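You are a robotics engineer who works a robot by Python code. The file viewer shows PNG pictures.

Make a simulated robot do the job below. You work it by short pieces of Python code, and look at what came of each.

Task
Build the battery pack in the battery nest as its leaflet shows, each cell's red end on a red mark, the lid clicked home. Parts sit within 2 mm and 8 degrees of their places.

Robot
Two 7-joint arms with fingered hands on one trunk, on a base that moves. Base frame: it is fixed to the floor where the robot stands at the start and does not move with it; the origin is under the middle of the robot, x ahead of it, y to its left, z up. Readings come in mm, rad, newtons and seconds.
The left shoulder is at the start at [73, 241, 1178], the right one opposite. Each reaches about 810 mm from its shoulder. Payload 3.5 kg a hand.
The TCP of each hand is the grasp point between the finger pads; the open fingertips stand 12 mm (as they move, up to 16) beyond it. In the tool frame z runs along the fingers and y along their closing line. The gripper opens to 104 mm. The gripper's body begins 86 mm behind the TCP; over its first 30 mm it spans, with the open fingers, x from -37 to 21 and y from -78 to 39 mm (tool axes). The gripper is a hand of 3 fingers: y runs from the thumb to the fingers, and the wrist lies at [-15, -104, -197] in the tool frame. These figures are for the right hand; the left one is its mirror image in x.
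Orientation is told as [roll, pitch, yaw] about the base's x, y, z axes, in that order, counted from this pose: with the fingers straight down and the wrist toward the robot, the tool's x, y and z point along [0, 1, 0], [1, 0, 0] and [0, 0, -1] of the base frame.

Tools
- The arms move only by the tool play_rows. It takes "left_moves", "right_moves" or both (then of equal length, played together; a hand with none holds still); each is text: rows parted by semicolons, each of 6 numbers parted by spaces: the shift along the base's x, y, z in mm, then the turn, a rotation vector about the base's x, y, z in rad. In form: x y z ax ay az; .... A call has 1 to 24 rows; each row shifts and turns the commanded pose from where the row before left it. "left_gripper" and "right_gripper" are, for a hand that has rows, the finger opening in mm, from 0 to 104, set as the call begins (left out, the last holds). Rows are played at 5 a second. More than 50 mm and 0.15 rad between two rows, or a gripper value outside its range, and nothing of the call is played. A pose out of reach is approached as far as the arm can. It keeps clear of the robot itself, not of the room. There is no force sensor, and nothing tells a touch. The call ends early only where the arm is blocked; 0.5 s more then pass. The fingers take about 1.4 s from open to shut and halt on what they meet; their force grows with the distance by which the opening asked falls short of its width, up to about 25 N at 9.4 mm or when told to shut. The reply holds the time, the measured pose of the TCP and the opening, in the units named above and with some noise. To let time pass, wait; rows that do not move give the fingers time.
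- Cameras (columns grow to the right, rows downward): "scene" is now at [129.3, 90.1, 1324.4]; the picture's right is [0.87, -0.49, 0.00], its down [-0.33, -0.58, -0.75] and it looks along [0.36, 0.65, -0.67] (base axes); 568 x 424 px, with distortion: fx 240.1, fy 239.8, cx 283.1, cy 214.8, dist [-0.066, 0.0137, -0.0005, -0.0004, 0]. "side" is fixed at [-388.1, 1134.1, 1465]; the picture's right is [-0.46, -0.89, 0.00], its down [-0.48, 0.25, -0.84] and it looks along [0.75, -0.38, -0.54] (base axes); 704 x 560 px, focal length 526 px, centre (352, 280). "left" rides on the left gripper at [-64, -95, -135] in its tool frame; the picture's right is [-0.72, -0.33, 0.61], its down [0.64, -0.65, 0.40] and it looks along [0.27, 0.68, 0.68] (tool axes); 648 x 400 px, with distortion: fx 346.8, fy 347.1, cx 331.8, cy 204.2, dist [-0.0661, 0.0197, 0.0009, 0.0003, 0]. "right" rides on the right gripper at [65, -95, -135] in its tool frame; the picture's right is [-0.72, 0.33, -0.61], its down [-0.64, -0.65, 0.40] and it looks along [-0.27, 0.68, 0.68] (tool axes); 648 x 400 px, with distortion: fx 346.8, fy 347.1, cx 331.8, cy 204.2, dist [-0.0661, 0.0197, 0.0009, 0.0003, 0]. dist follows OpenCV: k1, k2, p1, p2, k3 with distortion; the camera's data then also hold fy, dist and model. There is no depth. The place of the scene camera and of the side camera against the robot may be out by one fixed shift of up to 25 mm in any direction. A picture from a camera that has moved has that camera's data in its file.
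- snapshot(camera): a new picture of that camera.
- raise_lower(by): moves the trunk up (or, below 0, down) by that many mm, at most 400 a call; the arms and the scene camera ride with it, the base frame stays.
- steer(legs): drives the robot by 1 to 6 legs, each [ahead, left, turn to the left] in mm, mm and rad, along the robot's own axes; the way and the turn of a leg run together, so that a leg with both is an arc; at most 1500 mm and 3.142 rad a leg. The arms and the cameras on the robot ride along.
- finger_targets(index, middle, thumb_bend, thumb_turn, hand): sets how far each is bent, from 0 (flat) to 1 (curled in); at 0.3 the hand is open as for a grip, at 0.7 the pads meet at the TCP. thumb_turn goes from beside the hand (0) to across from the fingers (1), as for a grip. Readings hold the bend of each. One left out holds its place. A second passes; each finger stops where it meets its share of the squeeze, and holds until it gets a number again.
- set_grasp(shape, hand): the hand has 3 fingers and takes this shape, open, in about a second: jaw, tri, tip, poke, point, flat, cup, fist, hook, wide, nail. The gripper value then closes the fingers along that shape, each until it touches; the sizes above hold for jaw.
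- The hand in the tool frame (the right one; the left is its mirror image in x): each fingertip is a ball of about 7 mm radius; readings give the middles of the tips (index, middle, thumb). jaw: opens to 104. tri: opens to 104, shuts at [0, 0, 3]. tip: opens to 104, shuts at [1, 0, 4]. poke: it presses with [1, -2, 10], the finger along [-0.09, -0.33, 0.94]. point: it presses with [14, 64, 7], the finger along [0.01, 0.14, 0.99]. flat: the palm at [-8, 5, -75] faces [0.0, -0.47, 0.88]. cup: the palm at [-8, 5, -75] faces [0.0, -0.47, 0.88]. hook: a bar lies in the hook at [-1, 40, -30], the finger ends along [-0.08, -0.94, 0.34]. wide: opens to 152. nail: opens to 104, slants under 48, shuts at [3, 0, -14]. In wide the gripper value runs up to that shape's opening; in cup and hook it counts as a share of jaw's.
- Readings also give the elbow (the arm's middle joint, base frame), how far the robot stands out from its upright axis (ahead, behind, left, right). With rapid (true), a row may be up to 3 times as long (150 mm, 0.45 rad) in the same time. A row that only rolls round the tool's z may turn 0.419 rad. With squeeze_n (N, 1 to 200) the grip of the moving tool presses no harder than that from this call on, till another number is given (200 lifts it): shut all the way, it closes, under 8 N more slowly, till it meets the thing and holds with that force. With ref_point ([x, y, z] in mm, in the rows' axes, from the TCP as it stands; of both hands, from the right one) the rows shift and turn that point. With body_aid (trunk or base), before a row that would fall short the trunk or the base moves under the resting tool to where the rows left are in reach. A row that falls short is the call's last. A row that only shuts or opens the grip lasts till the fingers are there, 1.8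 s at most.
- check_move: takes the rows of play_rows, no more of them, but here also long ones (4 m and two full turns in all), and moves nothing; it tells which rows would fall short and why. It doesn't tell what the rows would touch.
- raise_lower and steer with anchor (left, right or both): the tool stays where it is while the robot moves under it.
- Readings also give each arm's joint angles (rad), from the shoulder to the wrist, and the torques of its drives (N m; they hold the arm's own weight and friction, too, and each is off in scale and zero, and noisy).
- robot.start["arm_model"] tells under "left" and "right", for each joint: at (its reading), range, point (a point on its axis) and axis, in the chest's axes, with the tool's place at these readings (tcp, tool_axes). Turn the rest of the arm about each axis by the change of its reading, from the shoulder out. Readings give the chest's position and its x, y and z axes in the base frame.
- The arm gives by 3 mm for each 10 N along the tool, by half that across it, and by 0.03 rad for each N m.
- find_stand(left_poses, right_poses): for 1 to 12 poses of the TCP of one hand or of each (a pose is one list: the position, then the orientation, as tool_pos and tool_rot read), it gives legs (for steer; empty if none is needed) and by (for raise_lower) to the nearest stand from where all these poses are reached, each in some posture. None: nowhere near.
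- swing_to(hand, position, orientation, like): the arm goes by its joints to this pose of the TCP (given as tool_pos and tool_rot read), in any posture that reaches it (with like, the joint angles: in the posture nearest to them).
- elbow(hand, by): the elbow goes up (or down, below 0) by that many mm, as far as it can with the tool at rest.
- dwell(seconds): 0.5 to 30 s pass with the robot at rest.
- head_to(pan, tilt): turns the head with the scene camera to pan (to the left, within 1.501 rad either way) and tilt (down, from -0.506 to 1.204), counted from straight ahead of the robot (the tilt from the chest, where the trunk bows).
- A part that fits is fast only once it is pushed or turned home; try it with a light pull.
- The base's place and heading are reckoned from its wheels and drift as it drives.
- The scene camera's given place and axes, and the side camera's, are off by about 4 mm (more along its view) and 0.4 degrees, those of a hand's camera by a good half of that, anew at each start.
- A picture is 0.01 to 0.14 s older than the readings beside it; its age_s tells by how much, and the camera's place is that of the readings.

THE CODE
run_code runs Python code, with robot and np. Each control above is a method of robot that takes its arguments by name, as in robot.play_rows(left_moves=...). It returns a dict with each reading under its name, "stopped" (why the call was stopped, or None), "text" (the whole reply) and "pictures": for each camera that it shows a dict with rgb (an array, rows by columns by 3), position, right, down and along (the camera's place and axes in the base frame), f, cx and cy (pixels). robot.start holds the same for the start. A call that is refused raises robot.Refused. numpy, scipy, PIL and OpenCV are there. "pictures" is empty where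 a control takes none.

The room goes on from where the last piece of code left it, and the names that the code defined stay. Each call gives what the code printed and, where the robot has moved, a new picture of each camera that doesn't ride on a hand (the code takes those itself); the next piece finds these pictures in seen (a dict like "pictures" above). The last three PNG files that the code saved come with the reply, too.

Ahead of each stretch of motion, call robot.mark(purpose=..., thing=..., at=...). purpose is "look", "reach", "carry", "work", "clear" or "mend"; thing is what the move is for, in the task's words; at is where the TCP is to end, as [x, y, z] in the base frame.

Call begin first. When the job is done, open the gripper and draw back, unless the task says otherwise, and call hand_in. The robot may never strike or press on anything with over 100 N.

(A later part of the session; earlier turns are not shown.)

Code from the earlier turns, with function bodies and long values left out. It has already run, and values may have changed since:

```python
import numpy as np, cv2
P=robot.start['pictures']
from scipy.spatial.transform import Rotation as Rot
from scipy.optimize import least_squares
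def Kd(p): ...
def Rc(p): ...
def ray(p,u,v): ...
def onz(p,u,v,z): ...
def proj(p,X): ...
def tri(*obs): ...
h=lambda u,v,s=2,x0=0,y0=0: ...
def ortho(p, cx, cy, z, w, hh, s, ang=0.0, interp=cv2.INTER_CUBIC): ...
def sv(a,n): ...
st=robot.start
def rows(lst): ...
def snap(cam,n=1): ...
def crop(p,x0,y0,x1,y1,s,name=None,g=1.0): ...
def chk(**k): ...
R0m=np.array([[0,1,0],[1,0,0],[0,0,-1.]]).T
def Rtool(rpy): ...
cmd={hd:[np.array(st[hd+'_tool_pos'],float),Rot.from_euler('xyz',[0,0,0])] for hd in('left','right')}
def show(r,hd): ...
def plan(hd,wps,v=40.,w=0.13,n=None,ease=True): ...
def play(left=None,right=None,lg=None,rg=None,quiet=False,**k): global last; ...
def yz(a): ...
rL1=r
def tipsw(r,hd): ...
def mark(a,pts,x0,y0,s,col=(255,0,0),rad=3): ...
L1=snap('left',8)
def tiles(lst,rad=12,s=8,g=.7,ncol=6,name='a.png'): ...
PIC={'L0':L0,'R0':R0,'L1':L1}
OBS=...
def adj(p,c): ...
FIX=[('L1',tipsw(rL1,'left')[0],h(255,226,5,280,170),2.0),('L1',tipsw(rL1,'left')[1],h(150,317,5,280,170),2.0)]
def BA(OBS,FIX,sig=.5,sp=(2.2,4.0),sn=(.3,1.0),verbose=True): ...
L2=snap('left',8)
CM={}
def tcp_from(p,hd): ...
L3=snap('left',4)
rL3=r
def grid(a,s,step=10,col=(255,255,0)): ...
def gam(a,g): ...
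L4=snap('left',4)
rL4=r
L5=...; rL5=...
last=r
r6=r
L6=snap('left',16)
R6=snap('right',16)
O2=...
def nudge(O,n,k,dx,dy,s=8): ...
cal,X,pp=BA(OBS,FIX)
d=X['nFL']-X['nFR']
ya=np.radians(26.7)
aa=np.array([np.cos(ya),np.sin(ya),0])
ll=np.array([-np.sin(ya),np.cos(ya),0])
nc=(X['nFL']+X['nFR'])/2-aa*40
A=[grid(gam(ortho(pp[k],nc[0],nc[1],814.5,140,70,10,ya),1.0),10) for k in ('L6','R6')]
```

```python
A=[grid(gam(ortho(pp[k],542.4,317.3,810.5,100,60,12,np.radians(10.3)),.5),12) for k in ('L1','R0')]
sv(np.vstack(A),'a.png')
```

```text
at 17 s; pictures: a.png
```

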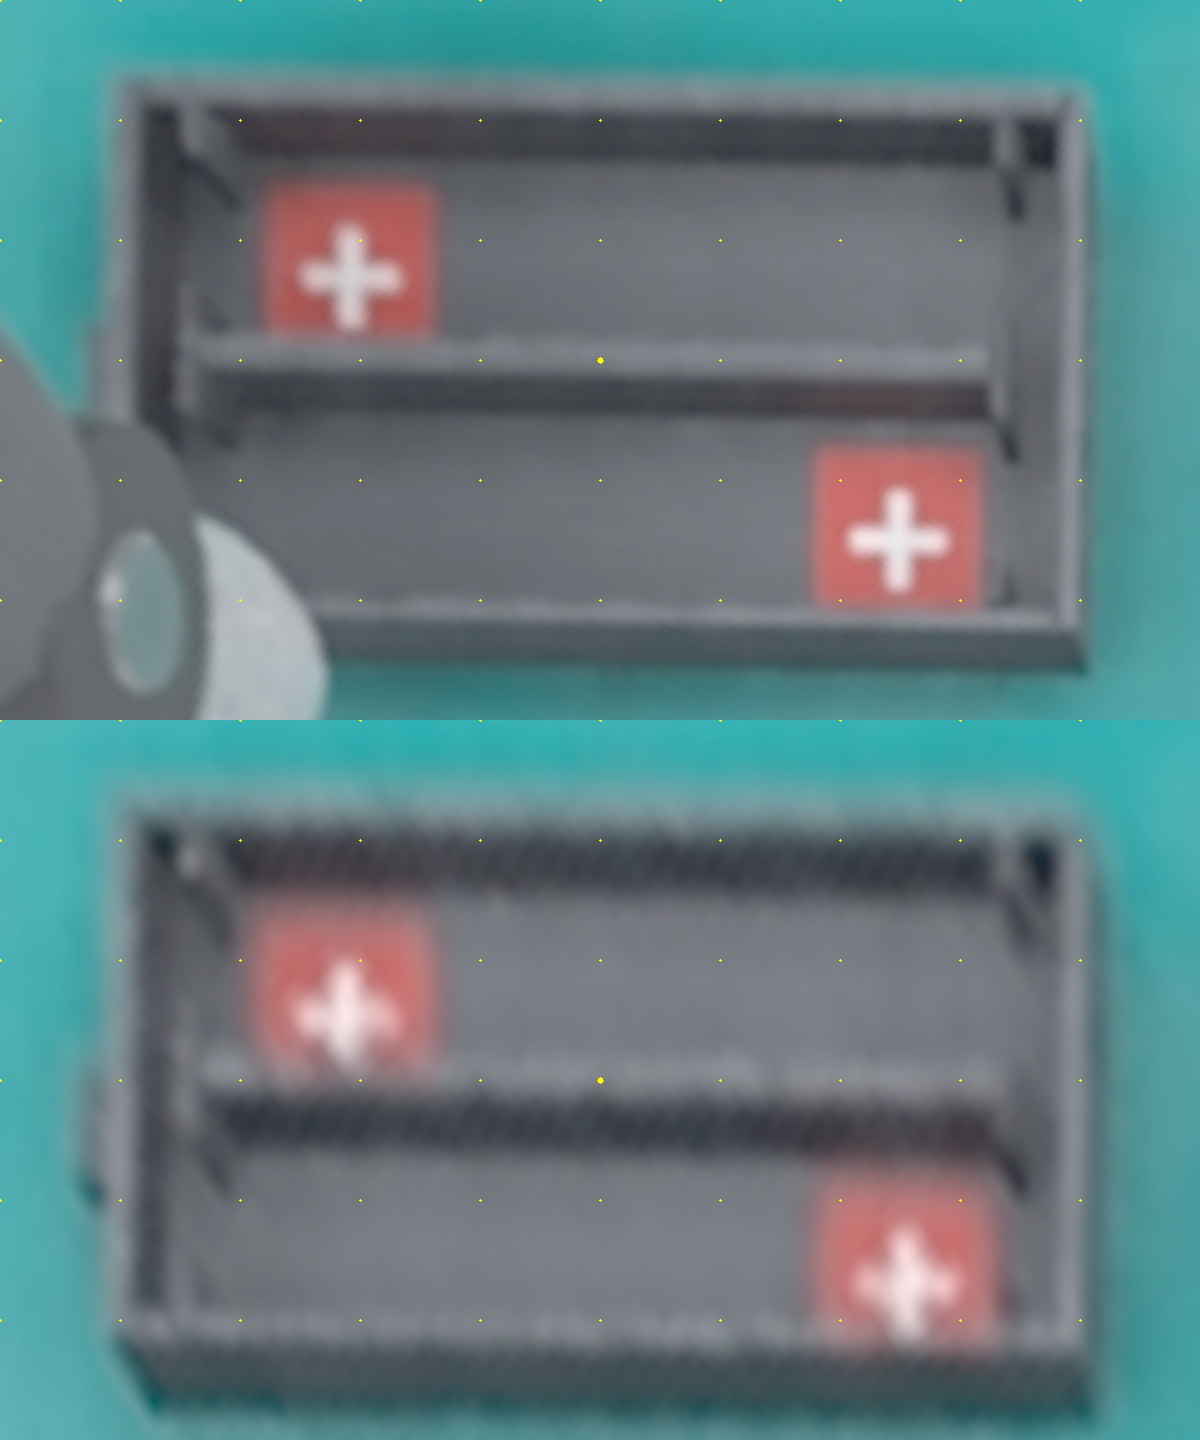

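```python
from scipy.ndimage import map_coordinates, gaussian_filter
def samp(p,uv):
    if '_f' not in p: p['_f']=[gaussian_filter(p['rgb'][...,c].astype(float),.4) for c in range(3)]
    return np.stack([map_coordinates(f,[uv[...,1],uv[...,0]],order=3,mode='nearest',prefilter=False) for f in p['_f']],-1)
def find_edge(p,A,B,rng=2.5,seg=10,fn=None):
    """image points on the edge near the projected segment A-B; returns (t, uv, normal, strength)"""
    a,b=proj(p,[A,B]);Lpx=np.linalg.norm(b-a);n=max(1,int(Lpx/seg));out=[]
    off=np.arange(-rng-1,rng+1.001,.125)
    for i in range(n):
        ts=(i+np.linspace(.05,.95,9))/n
        uv=proj(p,A+np.outer(ts,B-A));d=uv[-1]-uv[0];d/=np.linalg.norm(d);nn=np.array([-d[1],d[0]])
        if uv.min()<3 or uv[:,0].max()>p['rgb'].shape[1]-4 or uv[:,1].max()>p['rgb'].shape[0]-4: continue
        pr=samp(p,uv[:,None,:]+off[None,:,None]*nn).mean(0)
        g=np.gradient(pr,axis=0)*8
        m=np.linalg.norm(g,axis=1) if fn is None else fn(g)
        w=m*np.exp(-.5*(off/(rng*1.2))**2);w[:8]=0;w[-8:]=0
        k=int(np.argmax(w))
        while 0<k<len(m)-1 and (m[k+1]>m[k] or m[k-1]>m[k]): k+=1 if m[k+1]>m[k-1] else -1
        if k<4 or k>len(m)-5 or m[k]<3: continue
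        dk=.5*(m[k-1]-m[k+1])/(m[k-1]-2*m[k]+m[k+1]-1e-12)
        out.append((ts[4],uv[4]+nn*(off[k]+dk*.125),nn,m[k]))
    return out
def fit(model,x0,prior=None,rngs=(3,2,1.5,1.2),sig=.3,verbose=True,names=None):
    """model(x)-> list of (picture, A, B[, fn]) ; prior: sd per parameter"""
    x=np.array(x0,float);xp=x.copy();prior=np.array(prior if prior is not None else [100]*len(x),float)
    for rng in rngs:
        E=model(x);M=[find_edge(e[0],np.array(e[1],float),np.array(e[2],float),rng,fn=e[3] if len(e)>3 else None) for e in E]
        def f(x,det=False):
            res=[]
            for e,m in zip(model(x),M):
                if not m: res.append(np.zeros(0));continue
                A,B=np.array(e[1],float),np.array(e[2],float)
                uv=proj(e[0],A+np.outer([q[0] for q in m],B-A))
                res.append(np.array([(u-q[1])@q[2] for u,q in zip(uv,m)]))
            if det: return res
            return np.r_[np.concatenate(res)/sig,(x-xp)/prior]
        s=least_squares(f,x,loss='soft_l1',x_scale=np.minimum(prior,1));x=s.x
    sd=np.sqrt(np.diag(np.linalg.inv(s.jac.T@s.jac)))
    if verbose:
        print(' '.join('%s=%.2f(%.2f)'%(n,a,b) for n,a,b in zip(names or range(len(x)),x,sd)))
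        print('res',[(len(r),round(float(r.mean()),2)) if len(r) else None for r in f(x,True)])
    return x
def draw(p,E,box,s=6,g=.6,col=(255,255,0)):
    x0,y0,x1,y1=box;a=np.ascontiguousarray(crop(p,*box,s,g=g))
    for e in E:
        if len(e)>=3 and isinstance(e[0],dict):
            if e[0]['rgb'] is not p['rgb']: continue
            q,A,B=e[:3]
        else: q=p;A,B=e[:2]
        A=np.array(A,float);B=np.array(B,float)
        uv=(proj(q,A+np.outer(np.linspace(0,1,6),B-A))-[x0,y0]+.5)*s-.5
        cv2.polylines(a,[np.round(uv*16).astype(np.int32)],False,col,1,cv2.LINE_AA,4)
    return a
def T6(x):
    R=Rot.from_euler('xyz',np.radians(x[3:6])).as_matrix();t=np.array(x[:3]);return lambda *v:t+R@np.array(v,float)
# shell frame here: x depth, y left, tab at +y, origin at the bottom's middle
def shell_edges(p,T,d,ymax=38,ymaxn=5,left=False,m1=True):
    W,Ln,H,zf,mx,my,ms=d;E=[]
    E+=[(p,T(W,-Ln+2,H),T(W,ymax,H)),(p,T(-W,-Ln+2,0),T(-W,ymaxn,0)),(p,T(-W,-Ln+2,H),T(-W,ymaxn,H))]
    E+=[(p,T(-W+2,-Ln,0),T(W-6,-Ln,0))]
    E+=[(p,T(-mx+ms,-my-ms+1,zf),T(-mx+ms,-my+ms-1,zf)),(p,T(-mx+ms-1,-my-ms,zf),T(-mx-3,-my-ms,zf)),(p,T(-mx+ms-1,-my+ms,zf),T(-mx-3,-my+ms,zf))]
    if m1: E+=[(p,T(mx+ms,my-ms+1,zf),T(mx+ms,my+ms-(1 if left else 5),zf)),(p,T(mx+ms-1,my-ms,zf),T(mx-3,my-ms,zf))]
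    if left: E+=[(p,T(mx+ms-1,my+ms,zf),T(mx-3,my+ms,zf)),(p,T(W-2,Ln,H),T(6,Ln,H))]
    return E
for k in PIC: samp(PIC[k],np.zeros((1,2)))
pp={k:adj(PIC[k],cal[k[0]]) for k in PIC}
def m(x):
    T=T6([x[0],x[1],x[2],0,0,x[3]]);d=x[4:11]
    return shell_edges(pp['L1'],T,d,left=True,ymaxn=15)+shell_edges(pp['L2'],T,d,ymax=30,ymaxn=0)
x=fit(m,[542.4,317.3,800,9.9,22.5,41,10.5,1.8,11,23.7,7.5],[3,3,.3,3,1,1,2,1,2,2,2],names='x y z yaw W L H zf mx my ms'.split());SD=x[4:11]
sv(np.hstack([draw(L1,m(x),(340,220,490,350),5),draw(L2,m(x),(305,205,455,335),5)]),'a.png')
```

```text
x=542.18(0.15) y=316.89(0.25) z=800.08(0.28) yaw=9.52(0.11) W=21.35(0.07) L=39.86(0.24) H=10.50(0.21) zf=3.93(0.39) mx=10.93(0.11) my=23.76(0.22) ms=7.21(0.18)
res [(10, -0.01), (8, 0.25), (8, 0.28), (5, 0.26), (1, 0.05), (1, -0.98), (1, -0.66), (1, -0.08), (1, -0.68), (1, -0.5), (1, 0.51), (11, 0.01), (7, -0.23), (7, -0.28), (5, -0.25), (2, -0.03), (1, 0.05), (1, 0.63), (1, 0.05), (1, 0.64)]
at 17 s; pictures: a.png
```

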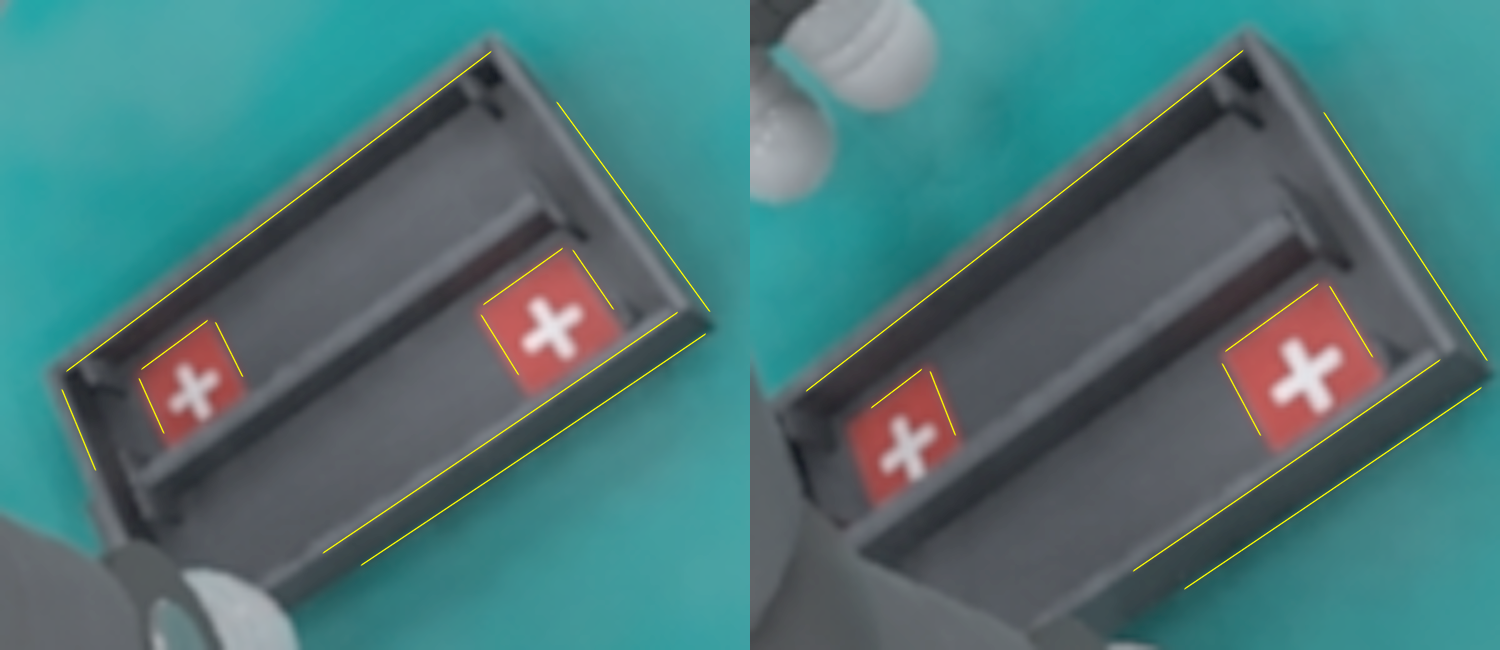

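```python
chroma=lambda g:np.abs(g[:,1]-g[:,0])
def shell_edges(p,T,d,ymax=38,ymaxn=5,left=False,m1=True,ymin=-39):
    W,Ln,H,zf,mx,my,ms=d;E=[]
    E+=[(p,T(W,ymin,H),T(W,ymax,H),chroma),(p,T(-W,-Ln+2,0),T(-W,ymaxn,0)),(p,T(-W,-Ln+2,H),T(-W,ymaxn,H))]
    E+=[(p,T(-W+2,-Ln,0),T(W-6,-Ln,0),chroma)]
    E+=[(p,T(-mx+ms,-my-ms+1,zf),T(-mx+ms,-my+ms-1,zf),chroma),(p,T(-mx+ms-1,-my-ms,zf),T(-mx-3,-my-ms,zf),chroma),(p,T(-mx+ms-1,-my+ms,zf),T(-mx-3,-my+ms,zf),chroma)]
    if m1: E+=[(p,T(mx+ms,my-ms+1,zf),T(mx+ms,my+ms-(1 if left else 6),zf),chroma),(p,T(mx+ms-1,my-ms,zf),T(mx-1,my-ms,zf),chroma)]
    if left: E+=[(p,T(mx+ms-1,my+ms,zf),T(mx-3,my+ms,zf),chroma),(p,T(W-2,Ln,H),T(6,Ln,H),chroma)]
    return E
x=fit(m,[542.4,317.3,800,9.9,22.5,41,10.5,1.8,11,23.7,7.5],[3,3,.3,3,1,1,2,1,2,2,2],names='x y z yaw W L H zf mx my ms'.split());SD=x[4:11]
a1=np.hstack([draw(L1,m(x),(340,220,490,350),4),draw(L2,m(x),(305,205,455,335),4)])
def toolcam(hd):
    p={k:v for k,v in P[hd].items() if k!='rgb'};p['position']=CM[hd][0].copy()
    Rr=CM[hd][1];p['right'],p['down'],p['along']=Rr.T
    return p
# express in a 'level' hand frame: x ahead, y left, z up when rot=0
def handcam(pic,hd):
    p=adj(toolcam(hd),cal[hd[0].upper()])
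    for k in('position','right','down','along'): p[k]=R0m@p[k]
    p['rgb']=pic['rgb'];samp(pic,np.zeros((1,2)));p['_f']=pic['_f'];return p
A=[]
for pic in (L4,L6):
    hp=handcam(pic,'left')
    mm=lambda x:shell_edges(hp,T6(x),SD,ymax=-14,ymaxn=-8)
    xs=fit(mm,[-1.5,0,-12,0,0,-1],[3,3,3,5,5,5],rngs=(4,3,2,1.5),names='x y z rx ry rz'.split())
    A.append(draw(pic,mm(xs),(300,190,450,320),4))
sv(np.vstack([a1,np.hstack(A)]),'a.png')
```

```text
x=543.18(0.18) y=317.97(0.17) z=800.22(0.36) yaw=9.51(0.11) W=22.59(0.07) L=40.80(0.13) H=10.61(0.20) zf=1.60(0.29) mx=11.02(0.12) my=24.04(0.14) ms=7.23(0.12)
res [(10, 0.05), (8, 0.21), (8, 0.31), (5, 0.62), (1, 0.26), (1, -0.64), (1, -0.3), (1, 0.1), (1, -0.29), (1, -0.13), (1, 0.03), (11, -0.04), (7, -0.27), (7, -0.21), (6, -0.27), (2, -0.1), (1, 0.14), (1, 0.64), (1, -0.12), (1, 0.58)]
x=-2.63(0.26) y=1.95(0.11) z=-11.64(0.37) rx=0.21(0.34) ry=0.03(0.28) rz=-1.18(0.20)
res [(4, -0.0), (6, 0.04), (6, -0.02), (6, 0.0), (2, -0.01), (1, -0.22), (1, 0.24), (1, -0.08), (1, 0.02)]
x=-1.33(0.29) y=2.24(0.17) z=-12.14(0.45) rx=1.45(0.41) ry=0.51(0.31) rz=-0.71(0.26)
res [(2, 0.22), (6, -0.02), (6, 0.03), (4, -0.1), (2, -0.1), (1, -0.35), (1, 0.04), (1, 0.01), (1, -0.08)]
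at 17 s; pictures: a.png
```

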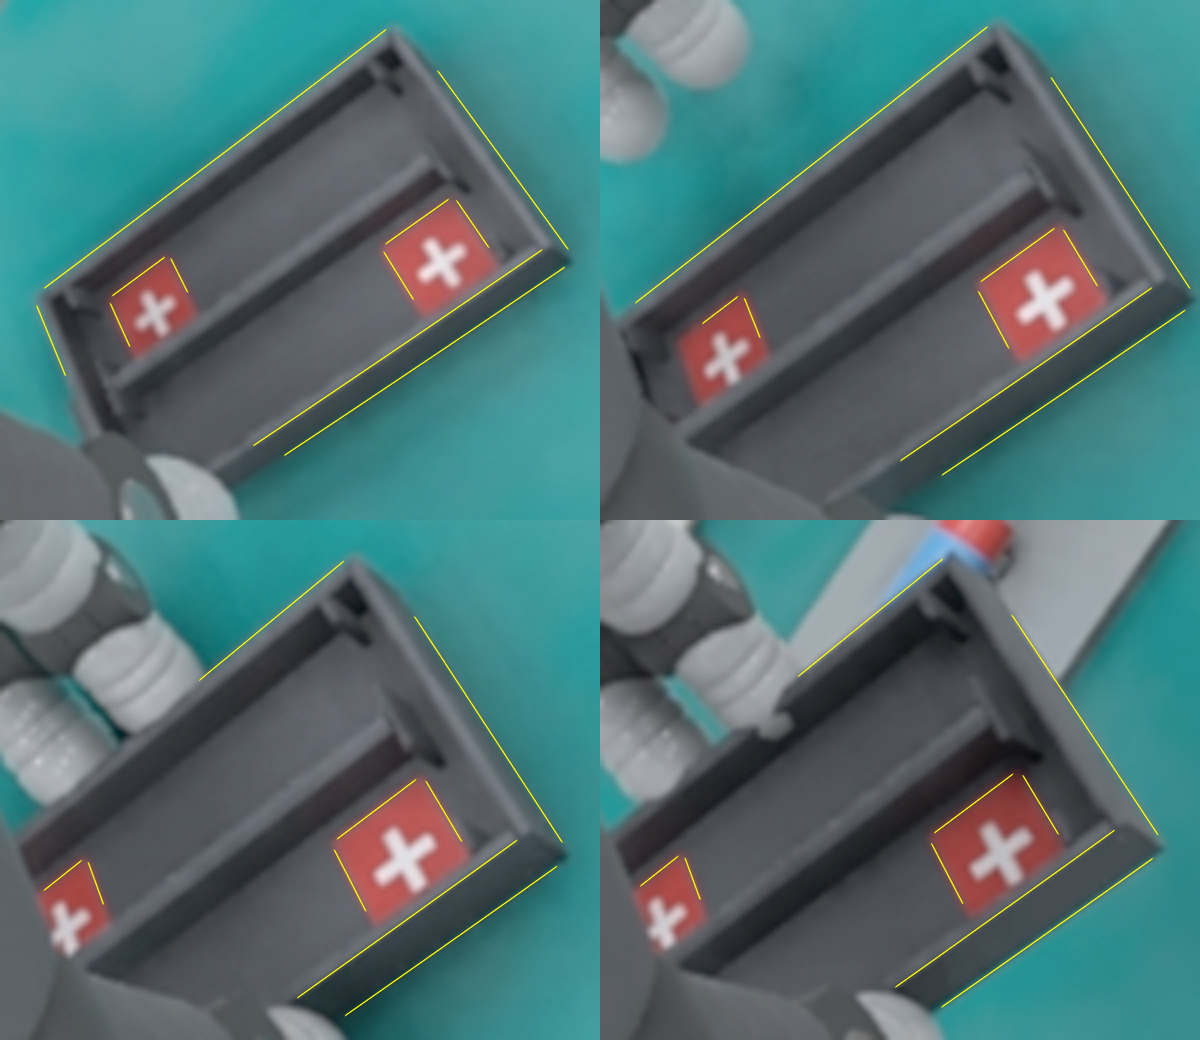

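```python
bx,by,bh=r6['robot x, y, heading']
Rb=Rot.from_rotvec([0,0,bh])
for hd in cmd:
    cmd[hd][0]=Rb.apply(cmd[hd][0]-[2.9,-3.3,0])+[bx,by,0];cmd[hd][1]=Rb*cmd[hd][1];show(r6,hd)
for rr_,p,hd in((r6,L6,'left'),(rL5,L5,'left'),(rL4,L4,'left'),(rL3,L3,'left'),(rL1,L1,'left'),(r6,R6,'right')):
    Rt=Rtool(rr_[hd+'_tool_rot']);print(hd,Rt.T@(p['position']-np.array(rr_[hd+'_tool_pos'])),Rot.from_matrix(Rt.T@Rc(p)@CM[hd][1].T).as_rotvec()*1000)
NC=np.array([232.1,951.9,0]);ya=np.radians(26.7)
def Wp(x,y,z): return NC+aa*x+ll*y+[0,0,z]
def Wi(p): p=np.array(p)-NC;return np.array([p@aa,p@ll,p[2]])
print(Wi(cmd['left'][0]),Wi(cmd['right'][0]))
lr=plan('left',[(Wp(0,25,885),yz(-120)),(np.array([229.9,953.3,843]),yz(-39.6))],w=.135)
print(len(lr),chk(left_moves=rows(lr)))
```

```text
left t 17.1 stop None pos [201.2, 1078.7, 952.3] rot [0.005, -0.001, 0.125] gap 38.6 tips [[-5.7, 26.7, 4.1], [10.6, 26.3, 4.2], [0.9, -29.4, 2.6]] | cmd [ 197.89 1081.89  950.  ] [0.0, 0.0, 0.123]
right t 17.1 stop None pos [338.0, 787.7, 980.7] rot [0.004, 0.001, 0.823] gap 103.7 tips [[6.3, 58.2, 3.5], [-9.8, 58.0, 4.4], [-0.3, -59.2, 1.5]] | cmd [334.48 792.33 980.  ] [0.0, 0.0, 0.821]
left [ -65.4   -94.84 -135.22] [ 1.35 -4.58 -0.53]
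left [ -65.2   -95.34 -135.65] [-0.15 -2.19  1.7 ]
left [ -64.8   -93.37 -135.37] [-0.11 -2.22  0.78]
left [ -64.25  -95.11 -135.25] [-1.68 -1.45 -1.16]
left [ -64.05  -95.14 -136.39] [-0.82 -1.31 -0.43]
right [  64.64  -93.96 -134.65] [-2.14  0.25  1.98]
[ 27.85 131.5  950.  ] [  19.77 -188.55  980.  ]
23 left hand would fall short: row 15, 16, 17, 18, 19, 20, 21, 22 (row 15: joint 1, 2 at its end ; short by 8.0 mm and 0.122 rad; another posture of the arm reaches the last pose)
at 17 s; pictures: scene, side
```

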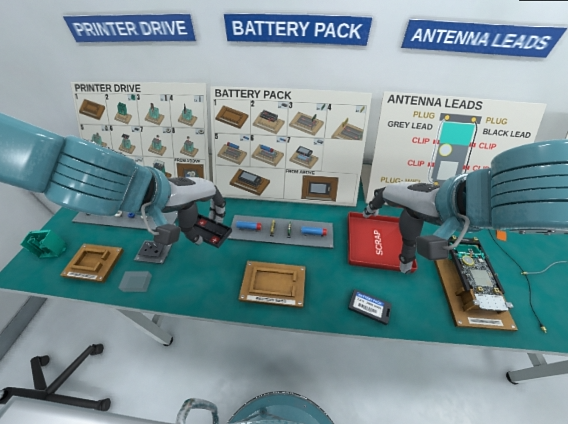

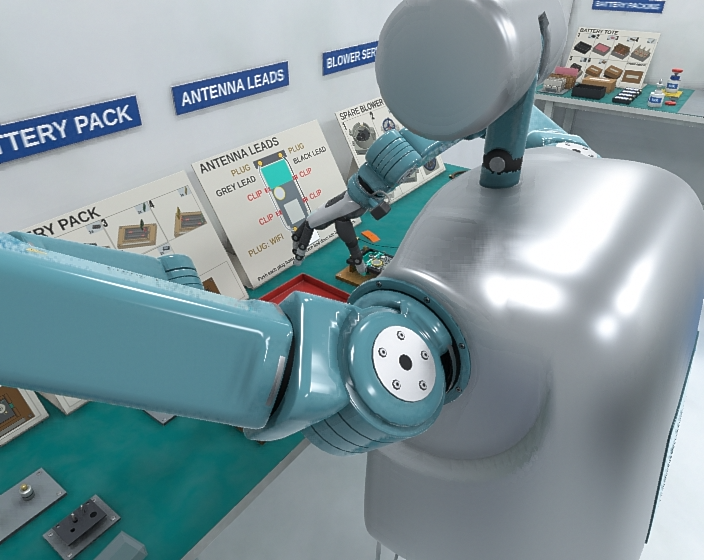

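```python
for hd in cmd: cmd[hd][0]=np.array(r6[hd+'_tool_pos'],float)
T0=np.array([229.9,953.3,843])
for nm,wps in {
 'turn first':[(Wp(20,140,930),yz(-150)),(T0,yz(-9.6))],
 'turn left':[(Wp(0,200,900),yz(-140)),(T0,yz(-19.6))],
 'near':[(Wp(-40,120,870),yz(-100)),(T0,yz(-59.6))],
 'down first':[(Wp(0,60,860),yz(-30)),(T0,yz(-129.6))],
 'high':[(Wp(0,100,1000),yz(-140)),(T0,yz(-19.6))],
 'other way':[(Wp(0,60,880),yz(100)),(T0,yz(100.4))],
 }.items():
    lr=plan('left',wps,w=.145,v=48,n=24);print(nm,chk(left_moves=rows(lr)))
AM=st['arm_model']
def fk(hd,qs):
    m=AM[hd];R=np.eye(3);t=np.zeros(3);pts=[]
    for i in range(7):
        p=np.array(m['point'][i]);a=np.array(m['axis'][i]);pts.append(R@p+t)
        Ri=Rot.from_rotvec(a/np.linalg.norm(a)*(qs[i]-m['at'][i])).as_matrix()
        t=t+R@(p-Ri@p);R=R@Ri
    return R@np.array(m['tcp'])+t,R@np.array(m['tool_axes']).T,pts
def iks(hd,pos,Rt,rd=None,n=60,seed=0):
    rd=rd or last;Cx=np.array(rd['chest axes']).T;cp=np.array(rd['chest position'])
    p=Cx.T@(np.array(pos)-cp);Rr=Cx.T@Rt;rg=np.array(AM[hd]['range']);rs=np.random.RandomState(seed);out=[]
    def f(q):
        t,R,_=fk(hd,q);return np.r_[(t-p)/100,Rot.from_matrix(R@Rr.T).as_rotvec()]
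    for i in range(n):
        s=least_squares(f,rs.uniform(rg[:,0],rg[:,1]),bounds=(rg[:,0],rg[:,1]),max_nfev=40)
        if s.cost<1e-6: out.append((s.x,Cx@fk(hd,s.x)[2][3]+cp,min((s.x-rg[:,0]).min(),(rg[:,1]-s.x).min())))
    return sorted(out,key=lambda o:o[1][2])
for q_,e_,mg in iks('left',T0,Rtool([0,0,np.radians(-152.5)]),n=40): print(q_,Wi(e_),round(mg,2))
```

```text
turn first left hand would fall short: row 20, 21, 22, 23, 24 (row 20: joint 1, 2 at its end ; short by 24.0 mm and 0.087 rad; another posture of the arm reaches the last pose)
turn left left hand would fall short: row 20, 21, 22, 23, 24 (row 20: joint 1, 2 at its end ; short by 16.0 mm and 0.035 rad; another posture of the arm reaches the last pose)
near left hand would fall short: row 18, 19, 20, 21, 22, 23, 24 (row 18: joint 1, 2 at its end ; short by 14.0 mm and 0.105 rad; another posture of the arm reaches the last pose)
down first left hand would fall short: row 13, 14, 15, 16, 17, 18, 19, 20, 21, 22, 23 (row 13: joint 1, 2 at its end ; short by 4.0 mm and 0.105 rad; another posture of the arm reaches the last pose)
high left hand would fall short: row 20, 21, 22, 23, 24 (row 20: joint 1, 2 at its end ; short by 34.0 mm and 0.07 rad; another posture of the arm reaches the last pose)
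other way left hand would fall short: row 6, 7, 8, 9, 10, 11, 12, 13, 14, 15, 16, 17, 18, 19, 20, 21, 22, 23, 24 (row 6: joint 1, 2 at its end ; short by 9.0 mm and 0.105 rad; another posture of the arm reaches the last pose)
[ 1.13  0.16 -1.14  1.35  1.53 -2.   -1.94] [ -64.07  211.88 1018.98] 0.0
[ 1.15  0.17 -1.17  1.35  1.55 -1.98 -1.94] [ -61.73  213.87 1023.16] 0.02
[ 1.19  0.18 -1.23  1.35  1.61 -1.94 -1.94] [ -56.93  217.91 1032.31] 0.07
[ 1.47  0.22 -1.67  1.35  1.95 -1.64 -2.  ] [ -30.79  226.81 1100.2 ] 0.36
[ 1.47  0.22 -1.67  1.35  1.96 -1.64 -2.01] [ -30.48  226.7  1101.31] 0.37
[ 1.55  0.21 -1.79  1.35  2.05 -1.57 -2.04] [ -25.73  223.63 1120.45] 0.44
[ 1.59  0.19 -1.85  1.35  2.1  -1.53 -2.06] [ -23.59  220.97 1130.93] 0.48
[ 1.79  0.1  -2.18  1.35  2.4  -1.34 -2.21] [ -18.29  196.39 1182.93] 0.39
at 17 s; pictures: scene, side
```

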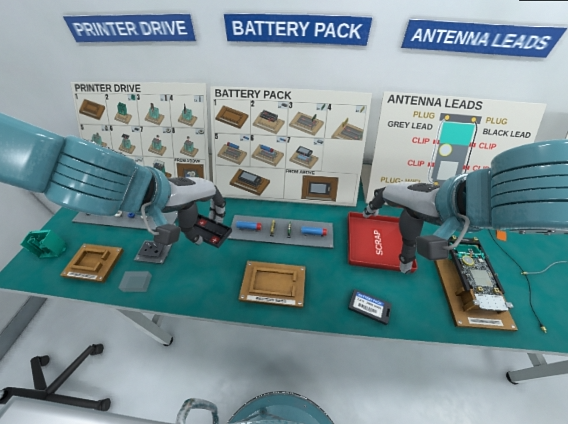

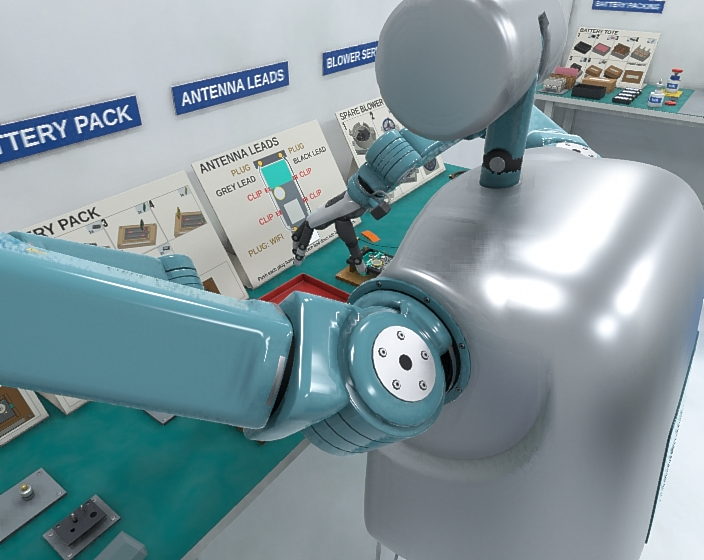

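```python
def simswing(hd,q0,q1,rd=None,n=9):
    rd=rd or last;Cx=np.array(rd['chest axes']).T;cp=np.array(rd['chest position'])
    for f in np.linspace(0,1,n):
        t,R,pts=fk(hd,np.array(q0)*(1-f)+np.array(q1)*f)
        z=Cx@R[:,2];print(' tcp',Wi(Cx@t+cp).round(),'tilt',round(np.degrees(np.arccos(-z[2]))),'elbow',Wi(Cx@pts[3]+cp).round(),'wrist',Wi(Cx@pts[5]+cp).round())
q0=r6['left_joint angles']
for pos,yw in ((Wp(0,30,900),-152.5),(Wp(0,100,920),-63)):
    sol=iks('left',pos,Rtool([0,0,np.radians(yw)]),n=40)
    for s in sol: print(s[0],Wi(s[1]),round(s[2],2))
    b=max([s for s in sol if s[0][0]>0],key=lambda s:s[2]);print('best',b[0]);simswing('left',q0,b[0])
```

```text
[ 1.27  0.28 -1.2   1.49 -1.4   2.01  1.29] [ -48.95  247.03 1058.37] 0.0
[ 1.27  0.28 -1.2   1.49 -1.4   2.    1.29] [ -48.8  247.2 1058.8] 0.0
[ 1.28  0.28 -1.2   1.49  1.75 -2.   -1.85] [ -48.67  247.38 1059.18] 0.01
[ 1.28  0.28 -1.2   1.49  1.75 -2.   -1.85] [ -48.41  247.68 1059.95] 0.01
[ 1.31  0.29 -1.25  1.49 -1.36  1.96  1.28] [ -45.79  250.48 1067.77] 0.04
[ 1.41  0.32 -1.4   1.49 -1.26  1.86  1.25] [ -38.68  256.66 1092.28] 0.15
[ 1.52  0.33 -1.55  1.49  1.98 -1.76 -1.93] [ -32.66  259.29 1118.68] 0.25
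[ 1.52  0.33 -1.55  1.49  1.98 -1.76 -1.93] [ -32.54  259.3  1119.31] 0.25
[ 1.56  0.33 -1.61  1.49  2.03 -1.72 -1.95] [ -30.5   259.19 1130.38] 0.29
[ 1.62  0.32 -1.7   1.49  2.09 -1.66 -1.98] [ -28.14  257.95 1145.51] 0.35
[ 1.7   0.31 -1.81  1.49  2.17 -1.59 -2.02] [ -25.83  254.48 1165.61] 0.42
[ 2.12  0.04 -2.48  1.49 -0.36  1.26  0.7 ] [ -33.9   183.27 1274.  ] 0.09
best [ 1.7   0.31 -1.81  1.49  2.17 -1.59 -2.02]
code31:6: RuntimeWarning: invalid value encountered in arccos
  z=Cx@R[:,2];print(' tcp',Wi(Cx@t+cp).round(),'tilt',round(np.degrees(np.arccos(-z[2]))),'elbow',Wi(Cx@pts[3]+cp).round(),'wrist',Wi(Cx@pts[5]+cp).round())
Traceback (most recent call last):
  File "code31", line 11, in <module>
    b=max([s for s in sol if s[0][0]>0],key=lambda s:s[2]);print('best',b[0]);simswing('left',q0,b[0])
                                                                              ~~~~~~~~^^^^^^^^^^^^^^^^
  File "code31", line 6, in simswing
    z=Cx@R[:,2];print(' tcp',Wi(Cx@t+cp).round(),'tilt',round(np.degrees(np.arccos(-z[2]))),'elbow',Wi(Cx@pts[3]+cp).round(),'wrist',Wi(Cx@pts[5]+cp).round())
                                                        ~~~~~^^^^^^^^^^^^^^^^^^^^^^^^^^^^^^
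ValueError: cannot convert float NaN to integer
at 17 s; pictures: none, as the robot has not moved
```

```python
def simswing(hd,q0,q1,rd=None,n=9):
    rd=rd or last;Cx=np.array(rd['chest axes']).T;cp=np.array(rd['chest position'])
    for f in np.linspace(0,1,n):
        t,R,pts=fk(hd,np.array(q0)*(1-f)+np.array(q1)*f)
        z=Cx@R[:,2];print(' tcp',Wi(Cx@t+cp).round(),'tilt',round(np.degrees(np.arccos(np.clip(-z[2],-1,1)))),'elbow',Wi(Cx@pts[3]+cp).round(),'wrist',Wi(Cx@pts[5]+cp).round())
simswing('left',q0,[1.7,0.31,-1.81,1.49,2.17,-1.59,-2.02])
for pos,yw in ((Wp(0,100,920),-63),):
    sol=iks('left',pos,Rtool([0,0,np.radians(yw)]),n=40)
    for s in sol: print(s[0],Wi(s[1]),round(s[2],2))
    b=max([s for s in sol if s[0][0]>0],key=lambda s:s[2]);print('best',b[0]);simswing('left',q0,b[0])
```

```text
tcp [ 29. 127. 951.] tilt 0 elbow [-140.  392. 1308.] wrist [ -65.  175. 1148.]
 tcp [ 55. 285. 966.] tilt 13 elbow [-217.  445. 1299.] wrist [ -45.  269. 1166.]
 tcp [ 20. 376. 942.] tilt 18 elbow [-276.  479. 1248.] wrist [ -48.  347. 1154.]
 tcp [-15. 377. 888.] tilt 21 elbow [-296.  489. 1175.] wrist [ -45.  383. 1110.]
 tcp [-25. 310. 842.] tilt 22 elbow [-271.  477. 1103.] wrist [ -17.  366. 1059.]
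 tcp [-18. 212. 828.] tilt 18 elbow [-210.  443. 1059.] wrist [  29.  300. 1028.]
 tcp [-11. 121. 842.] tilt 11 elbow [-133.  391. 1055.] wrist [  74.  204. 1031.]
 tcp [ -9.  57. 868.] tilt 4 elbow [ -65.  327. 1095.] wrist [  99.  102. 1059.]
 tcp [ -1.  29. 900.] tilt 0 elbow [ -26.  255. 1165.] wrist [ 105.   17. 1097.]
[ 0.58  0.32 -0.17  2.09  1.19 -2.   -0.73] [-176.95  280.23  927.66] 0.01
[ 0.81  0.8  -0.65  2.09 -1.64  1.46  2.54] [-166.73  392.12 1015.87] 0.42
[ 0.85  0.83 -0.71  2.09  1.52 -1.41 -0.6 ] [-165.35  399.34 1026.86] 0.42
[ 0.89  0.86 -0.75  2.09  1.54 -1.38 -0.6 ] [-163.96  403.67 1034.65] 0.42
[ 0.93  0.88 -0.81  2.09  1.56 -1.34 -0.6 ] [-162.65  408.15 1043.2 ] 0.42
[ 0.95  0.9  -0.84  2.09 -1.57  1.31  2.54] [-161.66  411.14 1049.46] 0.42
[ 1.15  0.98 -1.09  2.09  1.65 -1.17 -0.6 ] [-155.81  424.39 1085.85] 0.42
[ 1.34  1.02 -1.33  2.09  1.71 -1.05 -0.62] [-150.68  430.45 1116.06] 0.42
[ 1.36  1.02 -1.35  2.09  1.72 -1.04 -0.62] [-150.17  430.82 1119.01] 0.42
[ 1.53  1.03 -1.56  2.09 -1.36  0.94  2.5 ] [-145.72  432.39 1144.11] 0.42
[ 1.53  1.03 -1.56  2.09 -1.36  0.94  2.5 ] [-145.63  432.39 1144.63] 0.42
[ 1.82  1.   -1.91  2.09  1.9  -0.78 -0.7 ] [-137.85  428.7  1186.96] 0.42
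[ 2.12  0.9  -2.29  2.09 -1.01  0.59  2.3 ] [-127.39  411.94 1240.37] 0.28
[-0.86  2.35  0.63  2.09  2.4  -0.46 -1.06] [-119.62  390.56 1277.62] 0.21
best [ 0.81  0.8  -0.65  2.09 -1.64  1.46  2.54]
 tcp [ 29. 127. 951.] tilt 0 elbow [-140.  392. 1308.] wrist [ -65.  175. 1148.]
 tcp [  74.  135. 1011.] tilt 19 elbow [-194.  433. 1302.] wrist [ -56.  232. 1166.]
 tcp [  81.  146. 1060.] tilt 32 elbow [-243.  464. 1274.] wrist [ -57.  281. 1173.]
 tcp [  62.  151. 1082.] tilt 40 elbow [-279.  483. 1230.] wrist [ -62.  318. 1166.]
 tcp [  32.  148. 1073.] tilt 42 elbow [-295.  489. 1175.] wrist [ -61.  337. 1149.]
 tcp [   3.  136. 1040.] tilt 39 elbow [-289.  483. 1118.] wrist [ -52.  335. 1127.]
 tcp [-15. 121. 994.] tilt 30 elbow [-262.  464. 1068.] wrist [ -32.  311. 1110.]
 tcp [-17. 107. 949.] tilt 17 elbow [-219.  433. 1032.] wrist [  -7.  266. 1106.]
 tcp [  0. 100. 920.] tilt 0 elbow [-167.  392. 1016.] wrist [  15.  205. 1117.]
at 17 s; pictures: none, as the robot has not moved
```

```python
def devi(hd,q0,q1,rd=None):
    rd=rd or last;Cx=np.array(rd['chest axes']).T;cp=np.array(rd['chest position']);T=[];tl=[]
    for f in np.linspace(0,1,15):
        t,R,pts=fk(hd,np.array(q0)*(1-f)+np.array(q1)*f);T.append(Wi(Cx@t+cp));tl.append(np.degrees(np.arccos(np.clip(-(Cx@R[:,2])[2],-1,1))))
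    T=np.array(T);return np.linalg.norm(np.diff(T,axis=0),axis=1).sum(),T[:,2].min(),max(tl),T[:,0].max(),T[:,1].max()
res=[]
for pos,yw in (((0,100,930),-63),((10,110,935),-33),((0,90,930),-93),((20,130,940),-10)):
    for s in iks('left',Wp(*pos),Rtool([0,0,np.radians(yw)]),n=40):
        if s[0][0]>0 and s[2]>.15 and s[0][4]>0: res.append((devi('left',q0,s[0]),pos,yw,s[0]))
for d,pos,yw,q_ in sorted(res,key=lambda r:r[0][0])[:25]: print(np.round(d),pos,yw,q_)
```

```text
[419. 927.   9.  48. 313.] (10, 110, 935) -33 [ 1.1   1.07 -1.03  2.28  1.3  -1.09  0.07]
[423. 931.   8.  46. 315.] (10, 110, 935) -33 [ 1.55  1.13 -1.55  2.28  1.35 -0.87  0.13]
[426. 922.  10.  50. 313.] (10, 110, 935) -33 [ 0.79  0.92 -0.65  2.28  1.23 -1.32 -0.01]
[449. 920.  15.  41. 320.] (0, 100, 930) -63 [ 1.98  0.97 -2.07  2.1   2.   -0.72 -0.74]
[461. 913.  11.  54. 325.] (10, 110, 935) -33 [ 0.6   0.67 -0.35  2.28  1.13 -1.6  -0.12]
[471. 915.  10.  47. 329.] (0, 100, 930) -63 [ 1.44  1.03 -1.41  2.1   1.76 -1.02 -0.62]
[474. 914.  11.  48. 331.] (0, 100, 930) -63 [ 1.31  1.01 -1.26  2.1   1.72 -1.09 -0.6 ]
[488. 908.  13.  53. 335.] (0, 100, 930) -63 [ 0.94  0.88 -0.79  2.1   1.57 -1.36 -0.58]
[491. 908.  13.  53. 336.] (0, 100, 930) -63 [ 0.9   0.85 -0.73  2.1   1.55 -1.41 -0.58]
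[493. 907.  13.  53. 336.] (0, 100, 930) -63 [ 0.88  0.84 -0.71  2.1   1.54 -1.42 -0.58]
[547. 896.  14.  50. 355.] (0, 90, 930) -93 [ 1.56  0.85 -1.53  1.88  2.04 -1.24 -1.18]
[550. 895.  14.  51. 356.] (0, 90, 930) -93 [ 1.51  0.84 -1.47  1.88  2.01 -1.27 -1.16]
[556. 895.  15.  52. 358.] (0, 90, 930) -93 [ 1.42  0.83 -1.35  1.88  1.96 -1.33 -1.14]
[560. 894.  15.  53. 359.] (0, 90, 930) -93 [ 1.36  0.82 -1.28  1.88  1.93 -1.37 -1.12]
[561. 894.  15.  54. 359.] (0, 90, 930) -93 [ 1.34  0.82 -1.25  1.88  1.91 -1.38 -1.12]
[570. 893.  17.  56. 363.] (0, 90, 930) -93 [ 1.22  0.78 -1.08  1.88  1.84 -1.48 -1.08]
[576. 892.  17.  57. 365.] (0, 90, 930) -93 [ 1.14  0.75 -0.98  1.88  1.8  -1.55 -1.07]
[592. 889.  19.  60. 371.] (0, 90, 930) -93 [ 1.    0.66 -0.78  1.88  1.7  -1.69 -1.04]
at 17 s; pictures: none, as the robot has not moved
```

```python
robot.mark(purpose='carry',thing='battery shell',at=[230,953,843])
tp=Wp(10,110,935)
try:
    r=robot.swing_to(hand='left',position=tp.tolist(),orientation=[0,0,float(np.radians(-38))],like=[1.5,1.12,-1.5,2.26,1.42,-0.9,0.0]);last=r
    cmd['left']=[tp.copy(),Rot.from_euler('xyz',[0,0,np.radians(-38)])];show(r,'left');print(r['left_joint angles'])
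    lr=plan('left',[(Wp(0,20,880),yz(-85)),(T0,yz(-29.5))],w=.14)
    c=chk(left_moves=rows(lr));print(len(lr),c)
except robot.Refused as e: print('refused',e)
```

```text
left t 21.4 stop None pos [191.5, 1055.2, 935.8] rot [0.001, -0.004, -0.662] gap 38.8 tips [[-5.7, 26.7, 4.1], [10.6, 26.3, 4.2], [0.9, -29.4, 2.6]] | cmd [ 191.61 1054.66  935.  ] [0.0, 0.0, -0.663]
[1.433, 1.121, -1.414, 2.246, 1.422, -0.92, -0.024]
17 every row is in reach
at 21 s; pictures: scene, side
```

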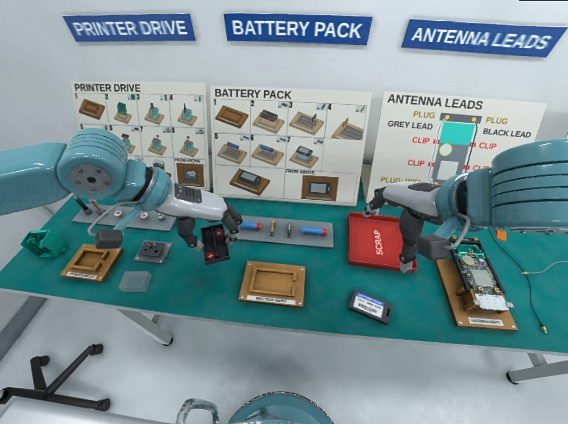

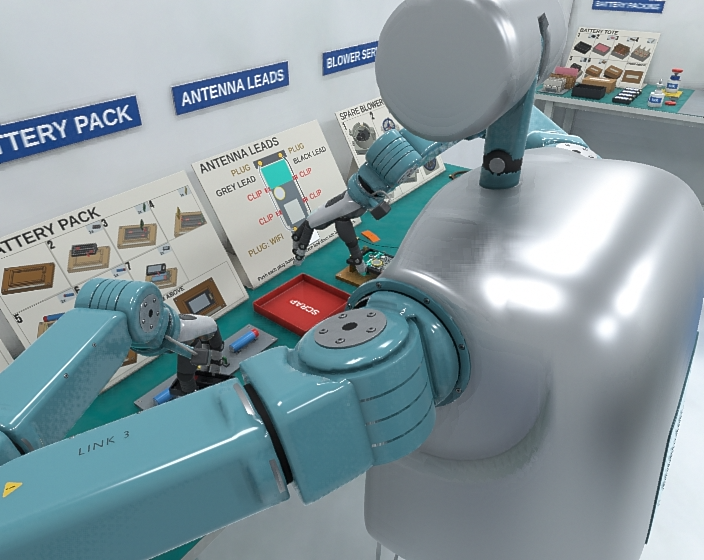

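```python
L7=snap('left',6);r7=r
r=play(left=lr);print(r['left_joint angles'])
L8=snap('left',12);R8=snap('right',12);r8=r
sv(np.hstack([crop(L7,0,0,648,400,1),crop(L8,0,0,648,400,1)]),'a.png')
crop(L8,260,120,540,400,4,'b.png',g=.7)
crop(R8,0,30,200,260,5,'c.png',g=.7);
```

```text
left t 25.2 stop None pos [230.2, 952.9, 842.2] rot [-0.001, 0.0, -2.662] gap 38.7 tips [[-5.7, 26.7, 4.1], [10.6, 26.3, 4.2], [0.9, -29.4, 2.6]] | cmd [229.9 953.3 843. ] [0.0, 0.0, -2.661]
[1.401, 0.22, -1.569, 1.347, 1.871, -1.709, -1.986]
at 25 s; pictures: scene, side, a.png, b.png, c.png
```

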